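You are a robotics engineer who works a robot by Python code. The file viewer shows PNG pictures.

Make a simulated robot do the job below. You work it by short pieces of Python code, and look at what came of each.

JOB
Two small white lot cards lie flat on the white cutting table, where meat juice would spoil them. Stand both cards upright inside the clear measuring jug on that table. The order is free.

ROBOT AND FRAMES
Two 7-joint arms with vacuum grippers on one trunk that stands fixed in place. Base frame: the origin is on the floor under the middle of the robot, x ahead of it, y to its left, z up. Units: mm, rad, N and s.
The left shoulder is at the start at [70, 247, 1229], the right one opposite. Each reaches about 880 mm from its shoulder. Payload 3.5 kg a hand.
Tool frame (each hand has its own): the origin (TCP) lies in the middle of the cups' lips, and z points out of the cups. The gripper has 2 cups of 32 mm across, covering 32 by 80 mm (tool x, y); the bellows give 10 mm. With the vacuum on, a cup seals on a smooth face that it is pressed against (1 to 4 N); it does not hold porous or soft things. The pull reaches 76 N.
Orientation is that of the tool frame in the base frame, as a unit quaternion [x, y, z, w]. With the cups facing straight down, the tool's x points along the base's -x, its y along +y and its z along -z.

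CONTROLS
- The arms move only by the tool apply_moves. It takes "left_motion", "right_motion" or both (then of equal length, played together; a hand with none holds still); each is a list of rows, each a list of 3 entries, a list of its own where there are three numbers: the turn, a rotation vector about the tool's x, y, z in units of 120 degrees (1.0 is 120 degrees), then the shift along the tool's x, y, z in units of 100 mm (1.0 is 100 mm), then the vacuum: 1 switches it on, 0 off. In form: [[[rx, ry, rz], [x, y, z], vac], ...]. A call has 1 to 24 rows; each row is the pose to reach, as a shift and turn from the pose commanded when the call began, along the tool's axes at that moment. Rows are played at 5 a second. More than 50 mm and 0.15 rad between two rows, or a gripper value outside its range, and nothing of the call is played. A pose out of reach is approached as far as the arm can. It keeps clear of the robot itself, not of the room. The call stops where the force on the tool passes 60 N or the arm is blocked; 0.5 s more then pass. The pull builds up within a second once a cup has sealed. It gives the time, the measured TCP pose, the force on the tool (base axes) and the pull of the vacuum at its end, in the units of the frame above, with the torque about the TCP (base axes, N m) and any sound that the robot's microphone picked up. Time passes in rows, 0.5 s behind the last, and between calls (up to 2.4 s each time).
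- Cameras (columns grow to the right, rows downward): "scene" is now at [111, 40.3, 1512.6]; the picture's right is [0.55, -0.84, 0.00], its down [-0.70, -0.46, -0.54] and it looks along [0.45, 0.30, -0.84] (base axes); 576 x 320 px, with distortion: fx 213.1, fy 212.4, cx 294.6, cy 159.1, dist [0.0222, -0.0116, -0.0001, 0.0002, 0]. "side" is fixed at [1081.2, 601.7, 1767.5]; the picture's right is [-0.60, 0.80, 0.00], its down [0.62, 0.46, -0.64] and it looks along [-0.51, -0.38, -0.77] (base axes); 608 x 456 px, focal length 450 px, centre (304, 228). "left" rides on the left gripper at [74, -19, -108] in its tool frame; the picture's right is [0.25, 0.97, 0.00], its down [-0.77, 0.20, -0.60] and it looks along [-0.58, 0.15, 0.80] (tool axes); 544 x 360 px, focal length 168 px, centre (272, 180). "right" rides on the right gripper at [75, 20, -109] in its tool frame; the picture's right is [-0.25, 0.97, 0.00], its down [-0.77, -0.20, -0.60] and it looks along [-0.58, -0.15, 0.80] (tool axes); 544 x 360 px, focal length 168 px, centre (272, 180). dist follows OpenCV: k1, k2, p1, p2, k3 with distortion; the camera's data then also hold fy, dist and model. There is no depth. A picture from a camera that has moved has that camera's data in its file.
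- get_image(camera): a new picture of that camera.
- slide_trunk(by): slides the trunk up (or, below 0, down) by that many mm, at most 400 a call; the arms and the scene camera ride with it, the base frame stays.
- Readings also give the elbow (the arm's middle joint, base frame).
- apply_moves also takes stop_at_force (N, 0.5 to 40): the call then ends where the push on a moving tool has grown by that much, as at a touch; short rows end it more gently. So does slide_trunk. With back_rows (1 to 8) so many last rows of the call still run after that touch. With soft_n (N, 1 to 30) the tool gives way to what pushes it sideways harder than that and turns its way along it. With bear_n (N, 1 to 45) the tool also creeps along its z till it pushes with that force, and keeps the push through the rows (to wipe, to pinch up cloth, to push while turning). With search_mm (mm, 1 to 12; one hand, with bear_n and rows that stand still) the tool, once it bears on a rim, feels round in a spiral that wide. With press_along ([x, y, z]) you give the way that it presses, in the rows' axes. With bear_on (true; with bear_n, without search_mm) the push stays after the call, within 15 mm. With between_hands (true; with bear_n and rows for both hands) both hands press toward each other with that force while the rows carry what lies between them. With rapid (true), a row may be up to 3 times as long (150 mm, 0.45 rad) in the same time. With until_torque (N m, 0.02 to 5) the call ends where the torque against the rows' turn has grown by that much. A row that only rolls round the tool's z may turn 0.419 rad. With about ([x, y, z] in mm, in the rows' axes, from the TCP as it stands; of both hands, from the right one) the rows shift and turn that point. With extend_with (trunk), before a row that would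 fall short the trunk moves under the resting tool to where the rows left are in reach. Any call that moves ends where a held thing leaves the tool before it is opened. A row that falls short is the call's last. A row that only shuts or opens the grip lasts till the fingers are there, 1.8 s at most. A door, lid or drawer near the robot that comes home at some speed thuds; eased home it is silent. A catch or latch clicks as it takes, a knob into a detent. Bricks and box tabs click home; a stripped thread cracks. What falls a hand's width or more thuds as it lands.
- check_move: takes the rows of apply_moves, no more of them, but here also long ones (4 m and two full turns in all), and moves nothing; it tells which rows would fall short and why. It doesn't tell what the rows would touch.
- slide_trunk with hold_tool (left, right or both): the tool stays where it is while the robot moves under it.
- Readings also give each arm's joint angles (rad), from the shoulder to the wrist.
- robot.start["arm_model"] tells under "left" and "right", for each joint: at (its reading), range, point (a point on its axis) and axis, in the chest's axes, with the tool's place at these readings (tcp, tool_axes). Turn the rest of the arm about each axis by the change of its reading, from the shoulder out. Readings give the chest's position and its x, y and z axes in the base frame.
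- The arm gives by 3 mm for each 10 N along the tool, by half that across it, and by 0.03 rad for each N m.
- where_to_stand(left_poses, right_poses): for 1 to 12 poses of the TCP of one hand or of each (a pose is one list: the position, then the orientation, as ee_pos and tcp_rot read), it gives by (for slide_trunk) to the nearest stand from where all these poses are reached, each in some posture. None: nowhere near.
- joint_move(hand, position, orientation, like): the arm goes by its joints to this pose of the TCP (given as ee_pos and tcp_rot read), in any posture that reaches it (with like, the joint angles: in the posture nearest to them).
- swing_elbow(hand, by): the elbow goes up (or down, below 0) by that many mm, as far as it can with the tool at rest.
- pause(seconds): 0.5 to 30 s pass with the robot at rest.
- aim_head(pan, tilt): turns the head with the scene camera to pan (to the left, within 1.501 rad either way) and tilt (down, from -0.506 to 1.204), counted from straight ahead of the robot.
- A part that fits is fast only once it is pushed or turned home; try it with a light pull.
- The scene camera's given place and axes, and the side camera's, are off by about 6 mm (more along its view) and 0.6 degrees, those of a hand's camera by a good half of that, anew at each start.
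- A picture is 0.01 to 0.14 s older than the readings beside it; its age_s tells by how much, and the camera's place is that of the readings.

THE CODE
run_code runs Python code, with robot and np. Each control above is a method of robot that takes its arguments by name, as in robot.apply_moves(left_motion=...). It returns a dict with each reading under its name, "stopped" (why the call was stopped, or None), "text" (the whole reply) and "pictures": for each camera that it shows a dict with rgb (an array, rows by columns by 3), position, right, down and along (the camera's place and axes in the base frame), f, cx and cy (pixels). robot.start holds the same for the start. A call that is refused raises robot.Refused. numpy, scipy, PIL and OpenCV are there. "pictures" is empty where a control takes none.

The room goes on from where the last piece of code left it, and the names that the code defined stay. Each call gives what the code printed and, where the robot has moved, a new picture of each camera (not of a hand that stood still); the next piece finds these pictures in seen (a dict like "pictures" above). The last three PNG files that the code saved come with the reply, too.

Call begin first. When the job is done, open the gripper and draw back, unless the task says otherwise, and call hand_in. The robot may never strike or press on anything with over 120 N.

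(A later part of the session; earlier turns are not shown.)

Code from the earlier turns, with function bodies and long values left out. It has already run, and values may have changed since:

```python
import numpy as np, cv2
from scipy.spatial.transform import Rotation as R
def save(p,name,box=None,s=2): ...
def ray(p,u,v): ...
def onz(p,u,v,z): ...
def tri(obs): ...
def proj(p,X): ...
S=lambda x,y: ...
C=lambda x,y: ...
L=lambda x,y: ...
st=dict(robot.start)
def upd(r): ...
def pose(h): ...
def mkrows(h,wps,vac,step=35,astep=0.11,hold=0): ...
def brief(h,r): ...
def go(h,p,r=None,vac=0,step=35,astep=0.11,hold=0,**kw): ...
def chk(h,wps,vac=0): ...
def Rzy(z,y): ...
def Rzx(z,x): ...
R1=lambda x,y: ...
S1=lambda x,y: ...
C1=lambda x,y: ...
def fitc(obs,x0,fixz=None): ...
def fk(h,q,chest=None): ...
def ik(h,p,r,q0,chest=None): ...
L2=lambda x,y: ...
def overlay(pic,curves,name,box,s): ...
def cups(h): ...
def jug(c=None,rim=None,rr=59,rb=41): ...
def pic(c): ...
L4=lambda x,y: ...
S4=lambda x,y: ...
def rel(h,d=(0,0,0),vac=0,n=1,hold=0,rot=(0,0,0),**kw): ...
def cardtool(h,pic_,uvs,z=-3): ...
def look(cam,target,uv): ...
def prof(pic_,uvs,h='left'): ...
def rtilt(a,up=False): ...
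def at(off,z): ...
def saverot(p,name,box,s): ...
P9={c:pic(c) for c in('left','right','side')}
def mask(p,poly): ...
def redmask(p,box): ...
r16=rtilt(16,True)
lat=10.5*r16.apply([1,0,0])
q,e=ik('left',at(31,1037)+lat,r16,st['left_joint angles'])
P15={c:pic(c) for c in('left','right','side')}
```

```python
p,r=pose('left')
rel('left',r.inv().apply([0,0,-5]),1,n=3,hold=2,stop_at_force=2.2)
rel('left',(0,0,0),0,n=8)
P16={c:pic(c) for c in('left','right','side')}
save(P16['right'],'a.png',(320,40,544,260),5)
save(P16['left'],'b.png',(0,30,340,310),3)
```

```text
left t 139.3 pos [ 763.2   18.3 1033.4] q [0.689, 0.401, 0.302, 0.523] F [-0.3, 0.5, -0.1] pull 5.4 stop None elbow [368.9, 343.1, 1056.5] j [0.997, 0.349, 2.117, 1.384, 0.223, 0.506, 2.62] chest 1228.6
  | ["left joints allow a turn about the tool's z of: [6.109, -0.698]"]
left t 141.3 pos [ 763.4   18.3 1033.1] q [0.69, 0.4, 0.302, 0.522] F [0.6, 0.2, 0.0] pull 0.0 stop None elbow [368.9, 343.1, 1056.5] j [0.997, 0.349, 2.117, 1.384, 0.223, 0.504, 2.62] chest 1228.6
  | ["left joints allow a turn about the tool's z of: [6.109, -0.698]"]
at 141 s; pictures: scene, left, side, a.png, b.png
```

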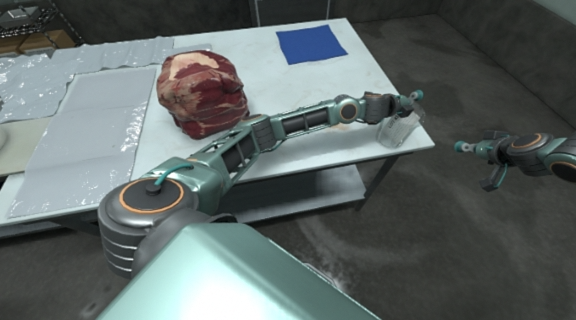

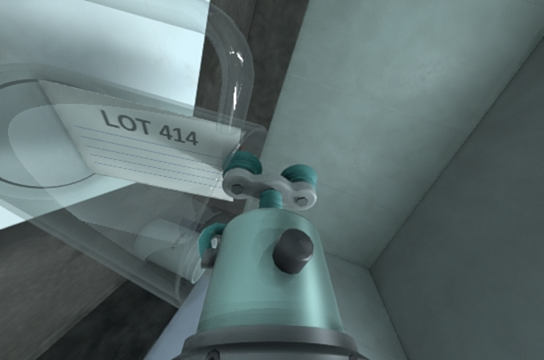

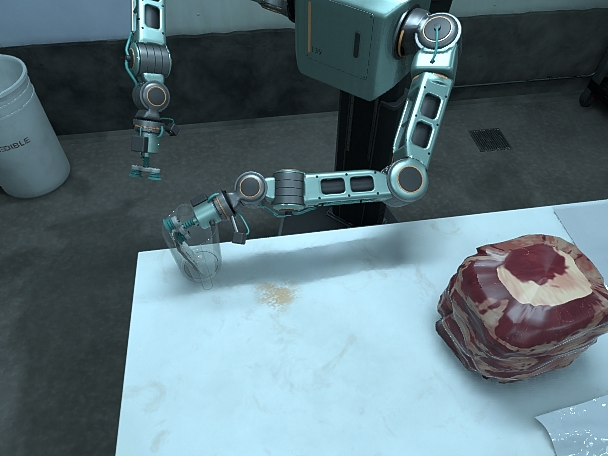

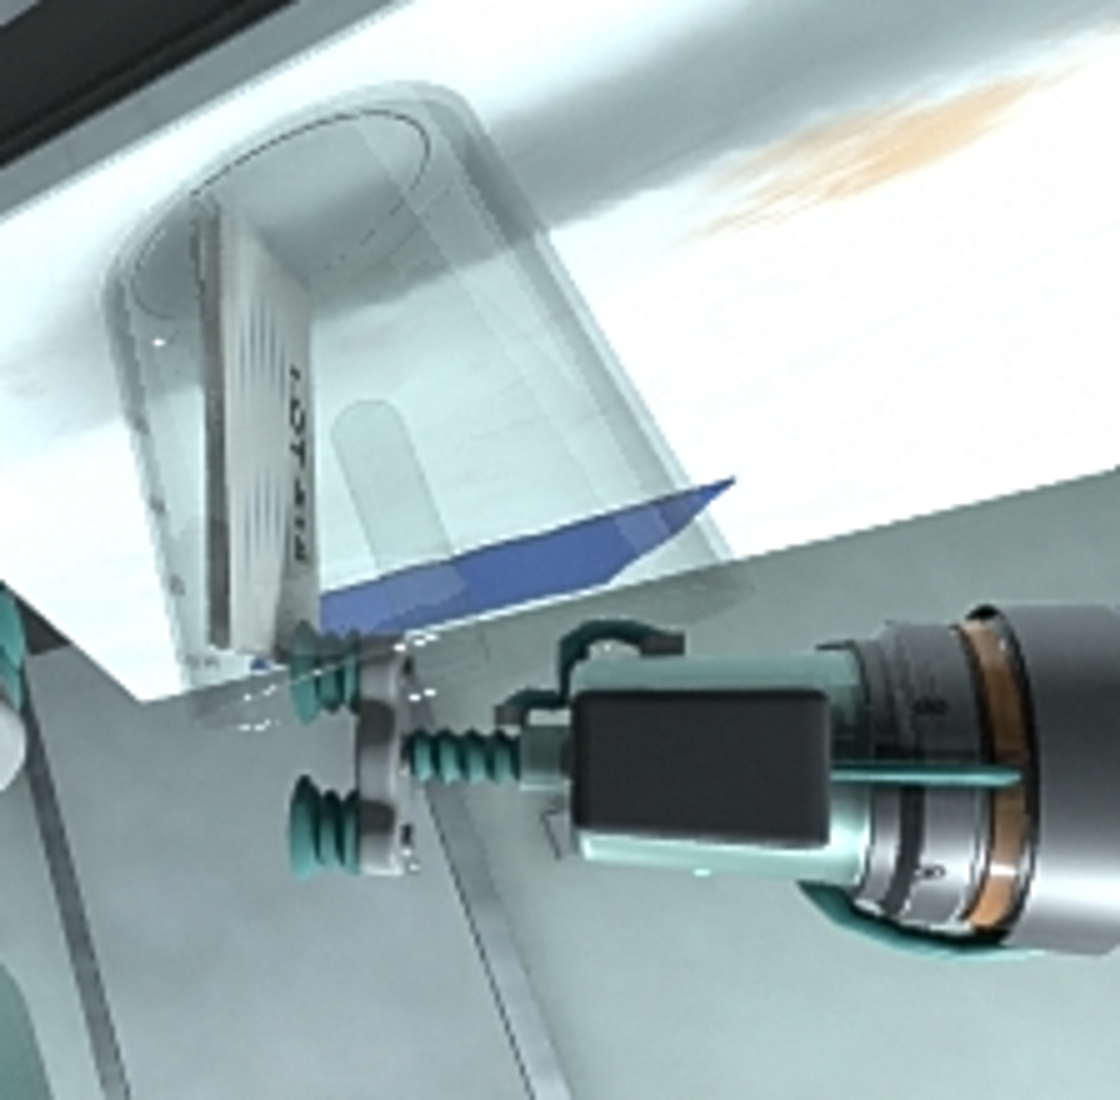

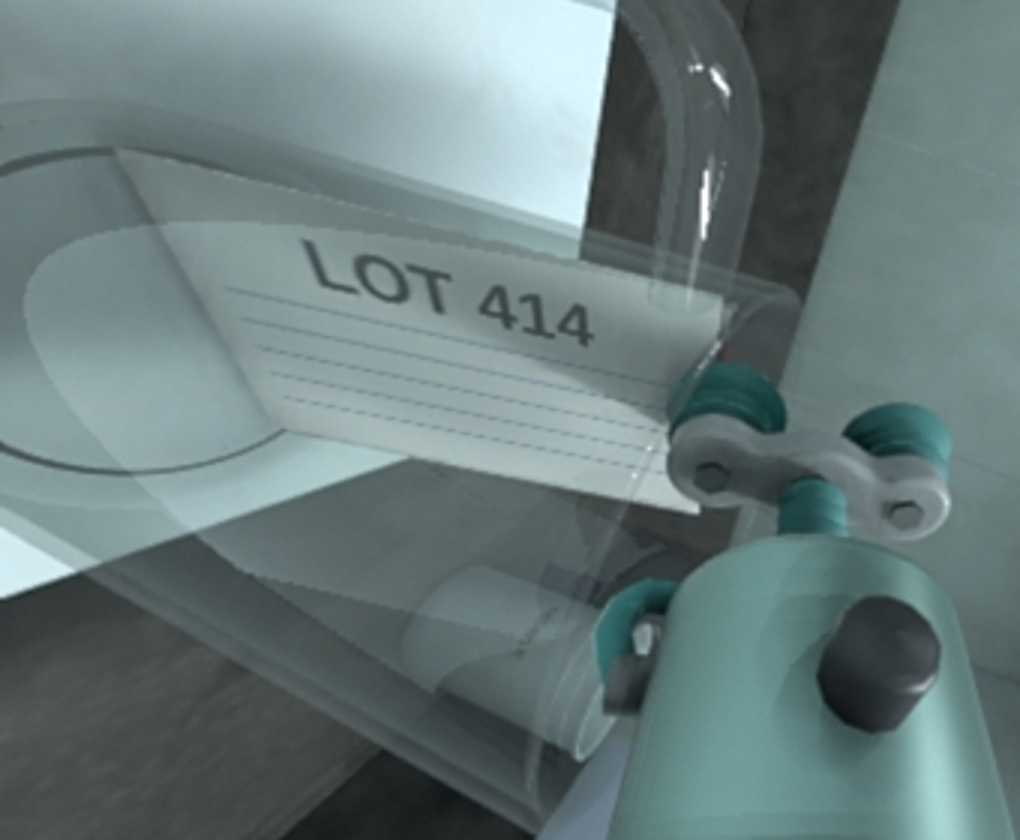

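```python
go('left',at(28,1110)+lat,r16,vac=0,step=7,stop_at_force=2.5)
assert not st['stopped']
go('left',at(20,1170)+lat,r16,vac=0,step=15)
rh=R.from_euler('z',15,degrees=True)*rtilt(10,True)*R.from_euler('z',40,degrees=True)
chk('left',[([650,160,1230],rh)])
go('left',[650,160,1230],rh,vac=0,step=18)
upd(robot.pause(seconds=4))
P17={c:pic(c) for c in('left','right','side','scene')}
overlay(P17['right'],jug(),'a.png',(320,40,500,200),6)
overlay(P17['side'],jug(),'b.png',(150,190,240,300),10)
save(P17['scene'],'c.png',(360,85,440,160),10)
```

```text
left t 144.8 pos [ 757.8   24.  1108.6] q [0.692, 0.401, 0.301, 0.519] F [0.1, -0.8, 0.0] pull 0.1 stop None elbow [385.2, 353.2, 1087.5] j [1.096, 0.372, 2.199, 1.473, 0.426, 0.602, 2.745] chest 1228.6
  | ["left joints allow a turn about the tool's z of: [6.283, -0.524]"]
left t 146.1 pos [ 750.3   26.1 1171.6] q [0.692, 0.397, 0.299, 0.524] F [0.7, 0.3, -0.2] pull 0.1 stop None elbow [391.0, 353.9, 1119.5] j [1.182, 0.37, 2.269, 1.515, 0.592, 0.644, 2.857] chest 1228.6
  | ["left joints allow a turn about the tool's z of: [6.283, -0.349]"]
every row is in reach
left t 148.6 pos [ 648.8  158.2 1229.7] q [0.731, 0.231, 0.544, 0.342] F [-0.3, -0.8, 1.1] pull 0.1 stop None elbow [339.3, 476.9, 1166.1] j [1.265, 0.763, 2.232, 2.063, 0.81, 0.944, 2.702] chest 1228.3
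  | ["left joints allow a turn about the tool's z of: [6.283, -0.349]"]
at 153 s; pictures: scene, left, side, a.png, b.png, c.png
```

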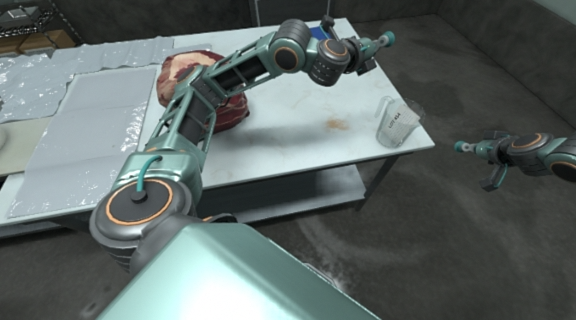

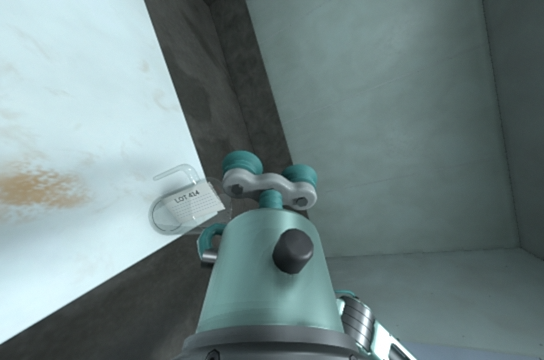

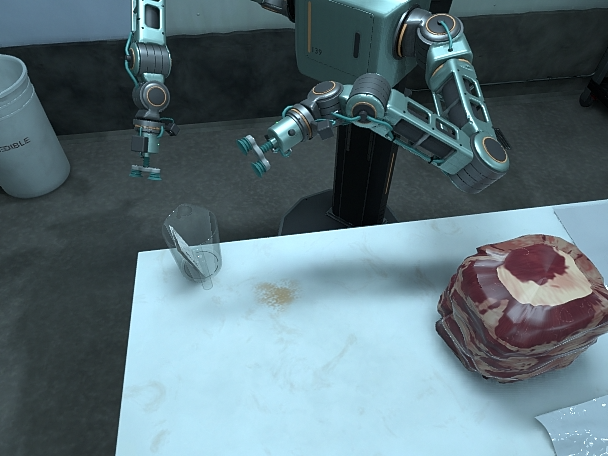

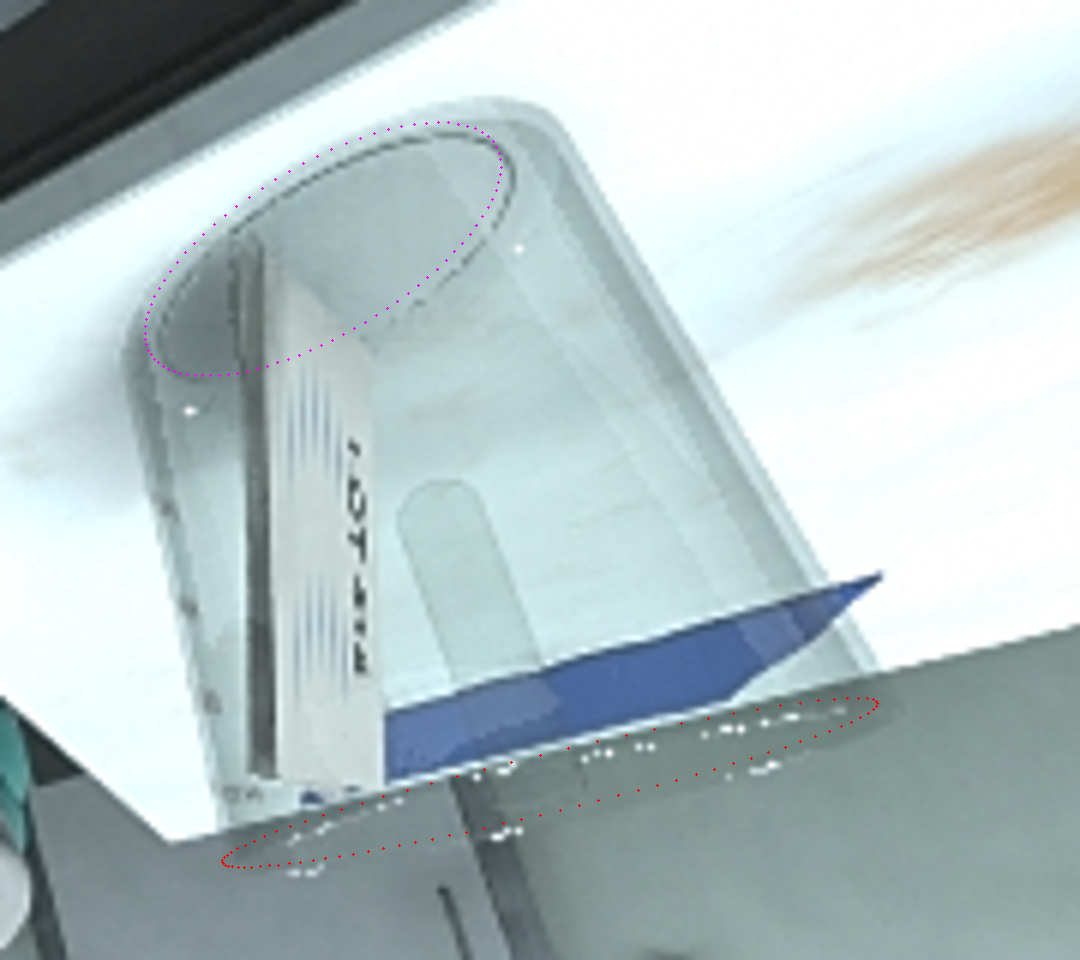

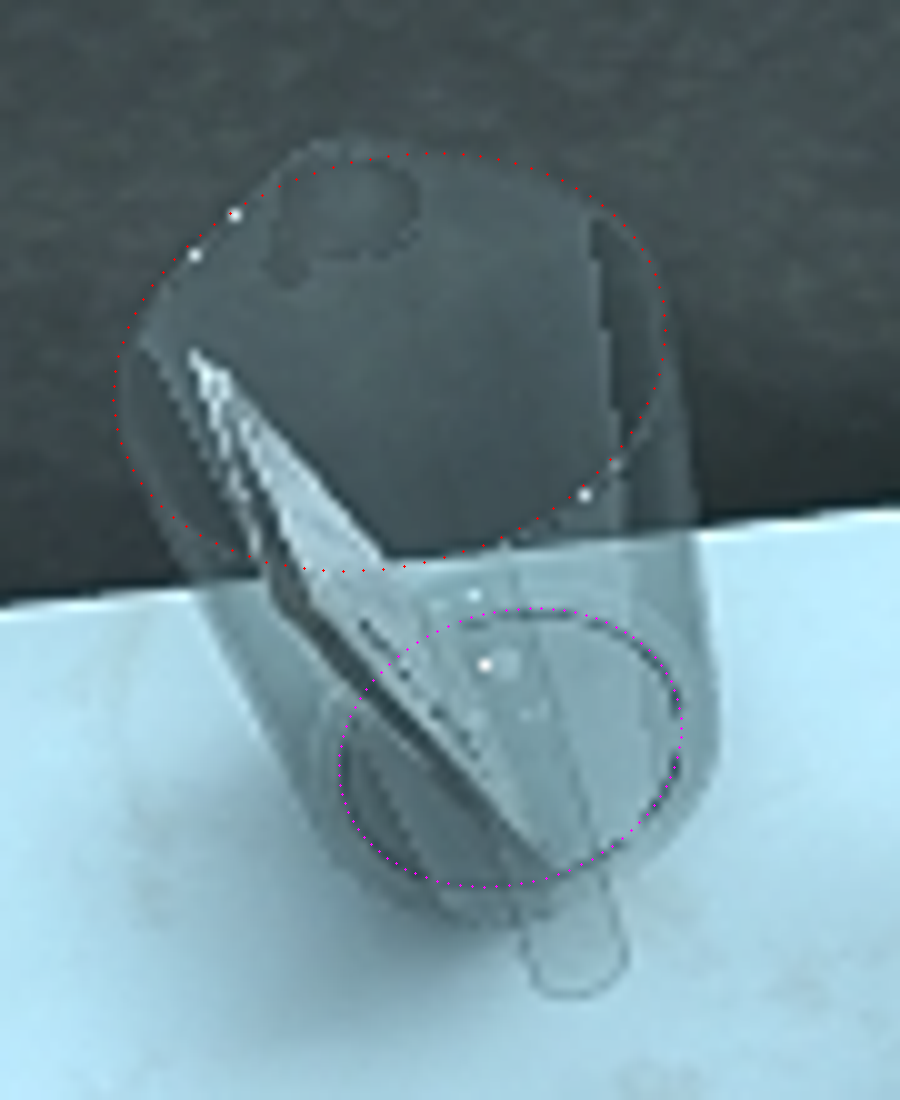

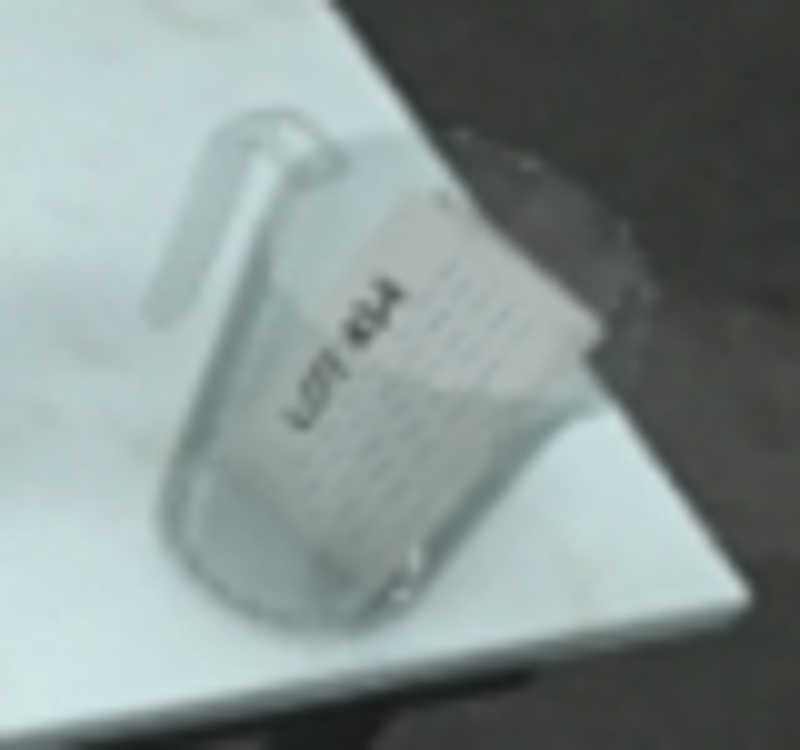

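```python
Rr=lambda x,y:(P17['right'],320+x/6,40+y/6)
Ll=lambda x,y:(P16['left'],x/3,30+y/3)
c={'sb':[Rr(265,245),Ll(285,428)],'hb':[Rr(372,350),Ll(117,148)],'st':[Rr(276,780),Ll(700,514)],'ht':[Rr(386,785),Ll(722,297)]}
X={k:tri(v)[0] for k,v in c.items()};print(X)
d=(X['st']+X['ht']-X['sb']-X['hb'])/2;print('414 length',np.linalg.norm(d),'lean',np.degrees(np.arccos(d[2]/np.linalg.norm(d))))
L9=lambda x,y:(P9['left'],180+x/3,40+y/3)
b=tri([Rr(246,250),L9(812,385)])[0];t=tri([Rr(254,772),L9(417,277)])[0];d=t-b
print(b,t,'415 length',np.linalg.norm(d),'lean',np.degrees(np.arccos(d[2]/np.linalg.norm(d))))
go('right',[590,-230,1160],pose('right')[1],vac=0,step=25)
upd(robot.pause(seconds=2))
a=pic('side');save(a,'a.png',(150,190,240,300),8)
```

```text
{'sb': array([714.01,  -7.72, 884.52]), 'hb': array([745.52,  58.76, 884.6 ]), 'st': array([ 741.34,  -19.24, 1005.13]), 'ht': array([ 771.99,   47.88, 1003.24])}
414 length 123.12572568037338 lean 13.686934574809259
[718.08  -8.83 882.36] [ 743.26  -23.58 1003.41] 415 length 124.51972027933539 lean 13.555821671324509
right t 154.6 pos [ 588.3 -228.3 1159.9] q [-0.202, 0.916, 0.075, 0.338] F [-0.8, 0.2, -0.1] pull 0.0 stop None elbow [247.3, -457.9, 1463.1] j [2.569, 0.672, 0.571, 2.033, 0.497, -0.03, -0.723] chest 1231.8
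  | ["right joints allow a turn about the tool's z of: [3.84, -2.443]"]
at 157 s; pictures: scene, right, side, a.png
```

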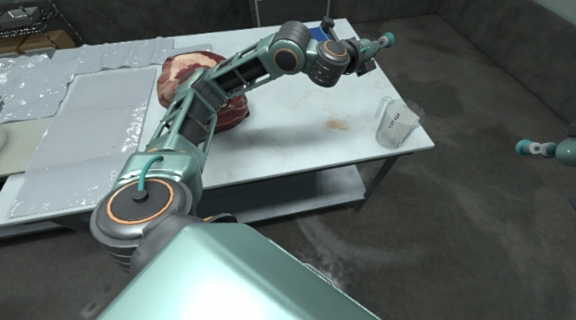

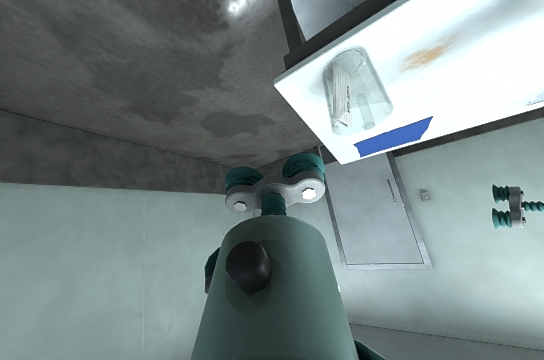

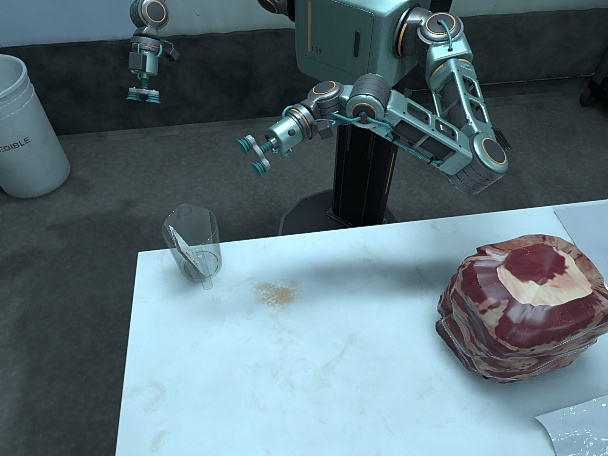

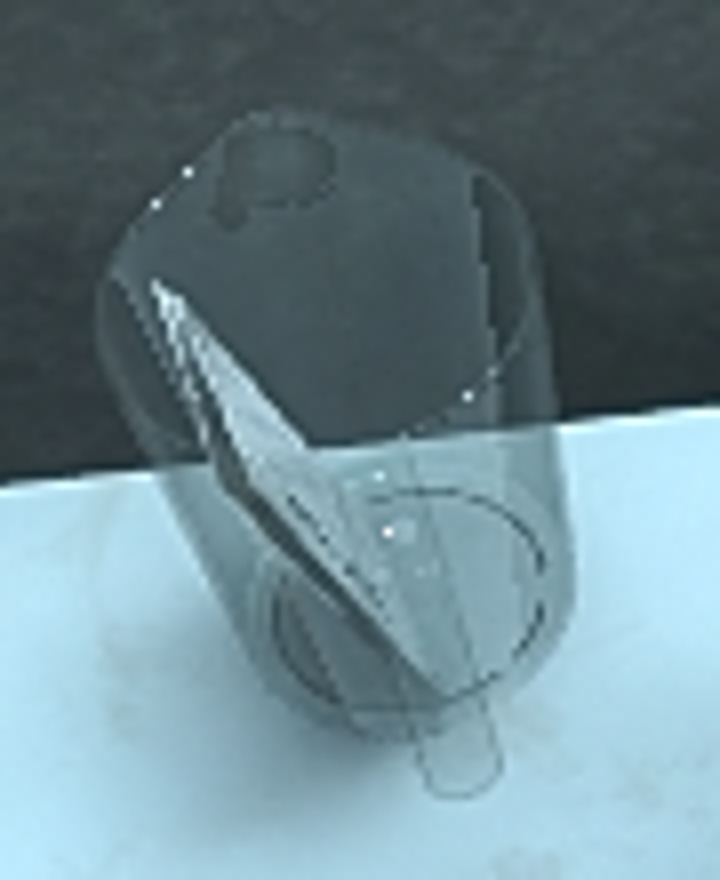

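Request:
hand_in()

```text
Handed in.
```

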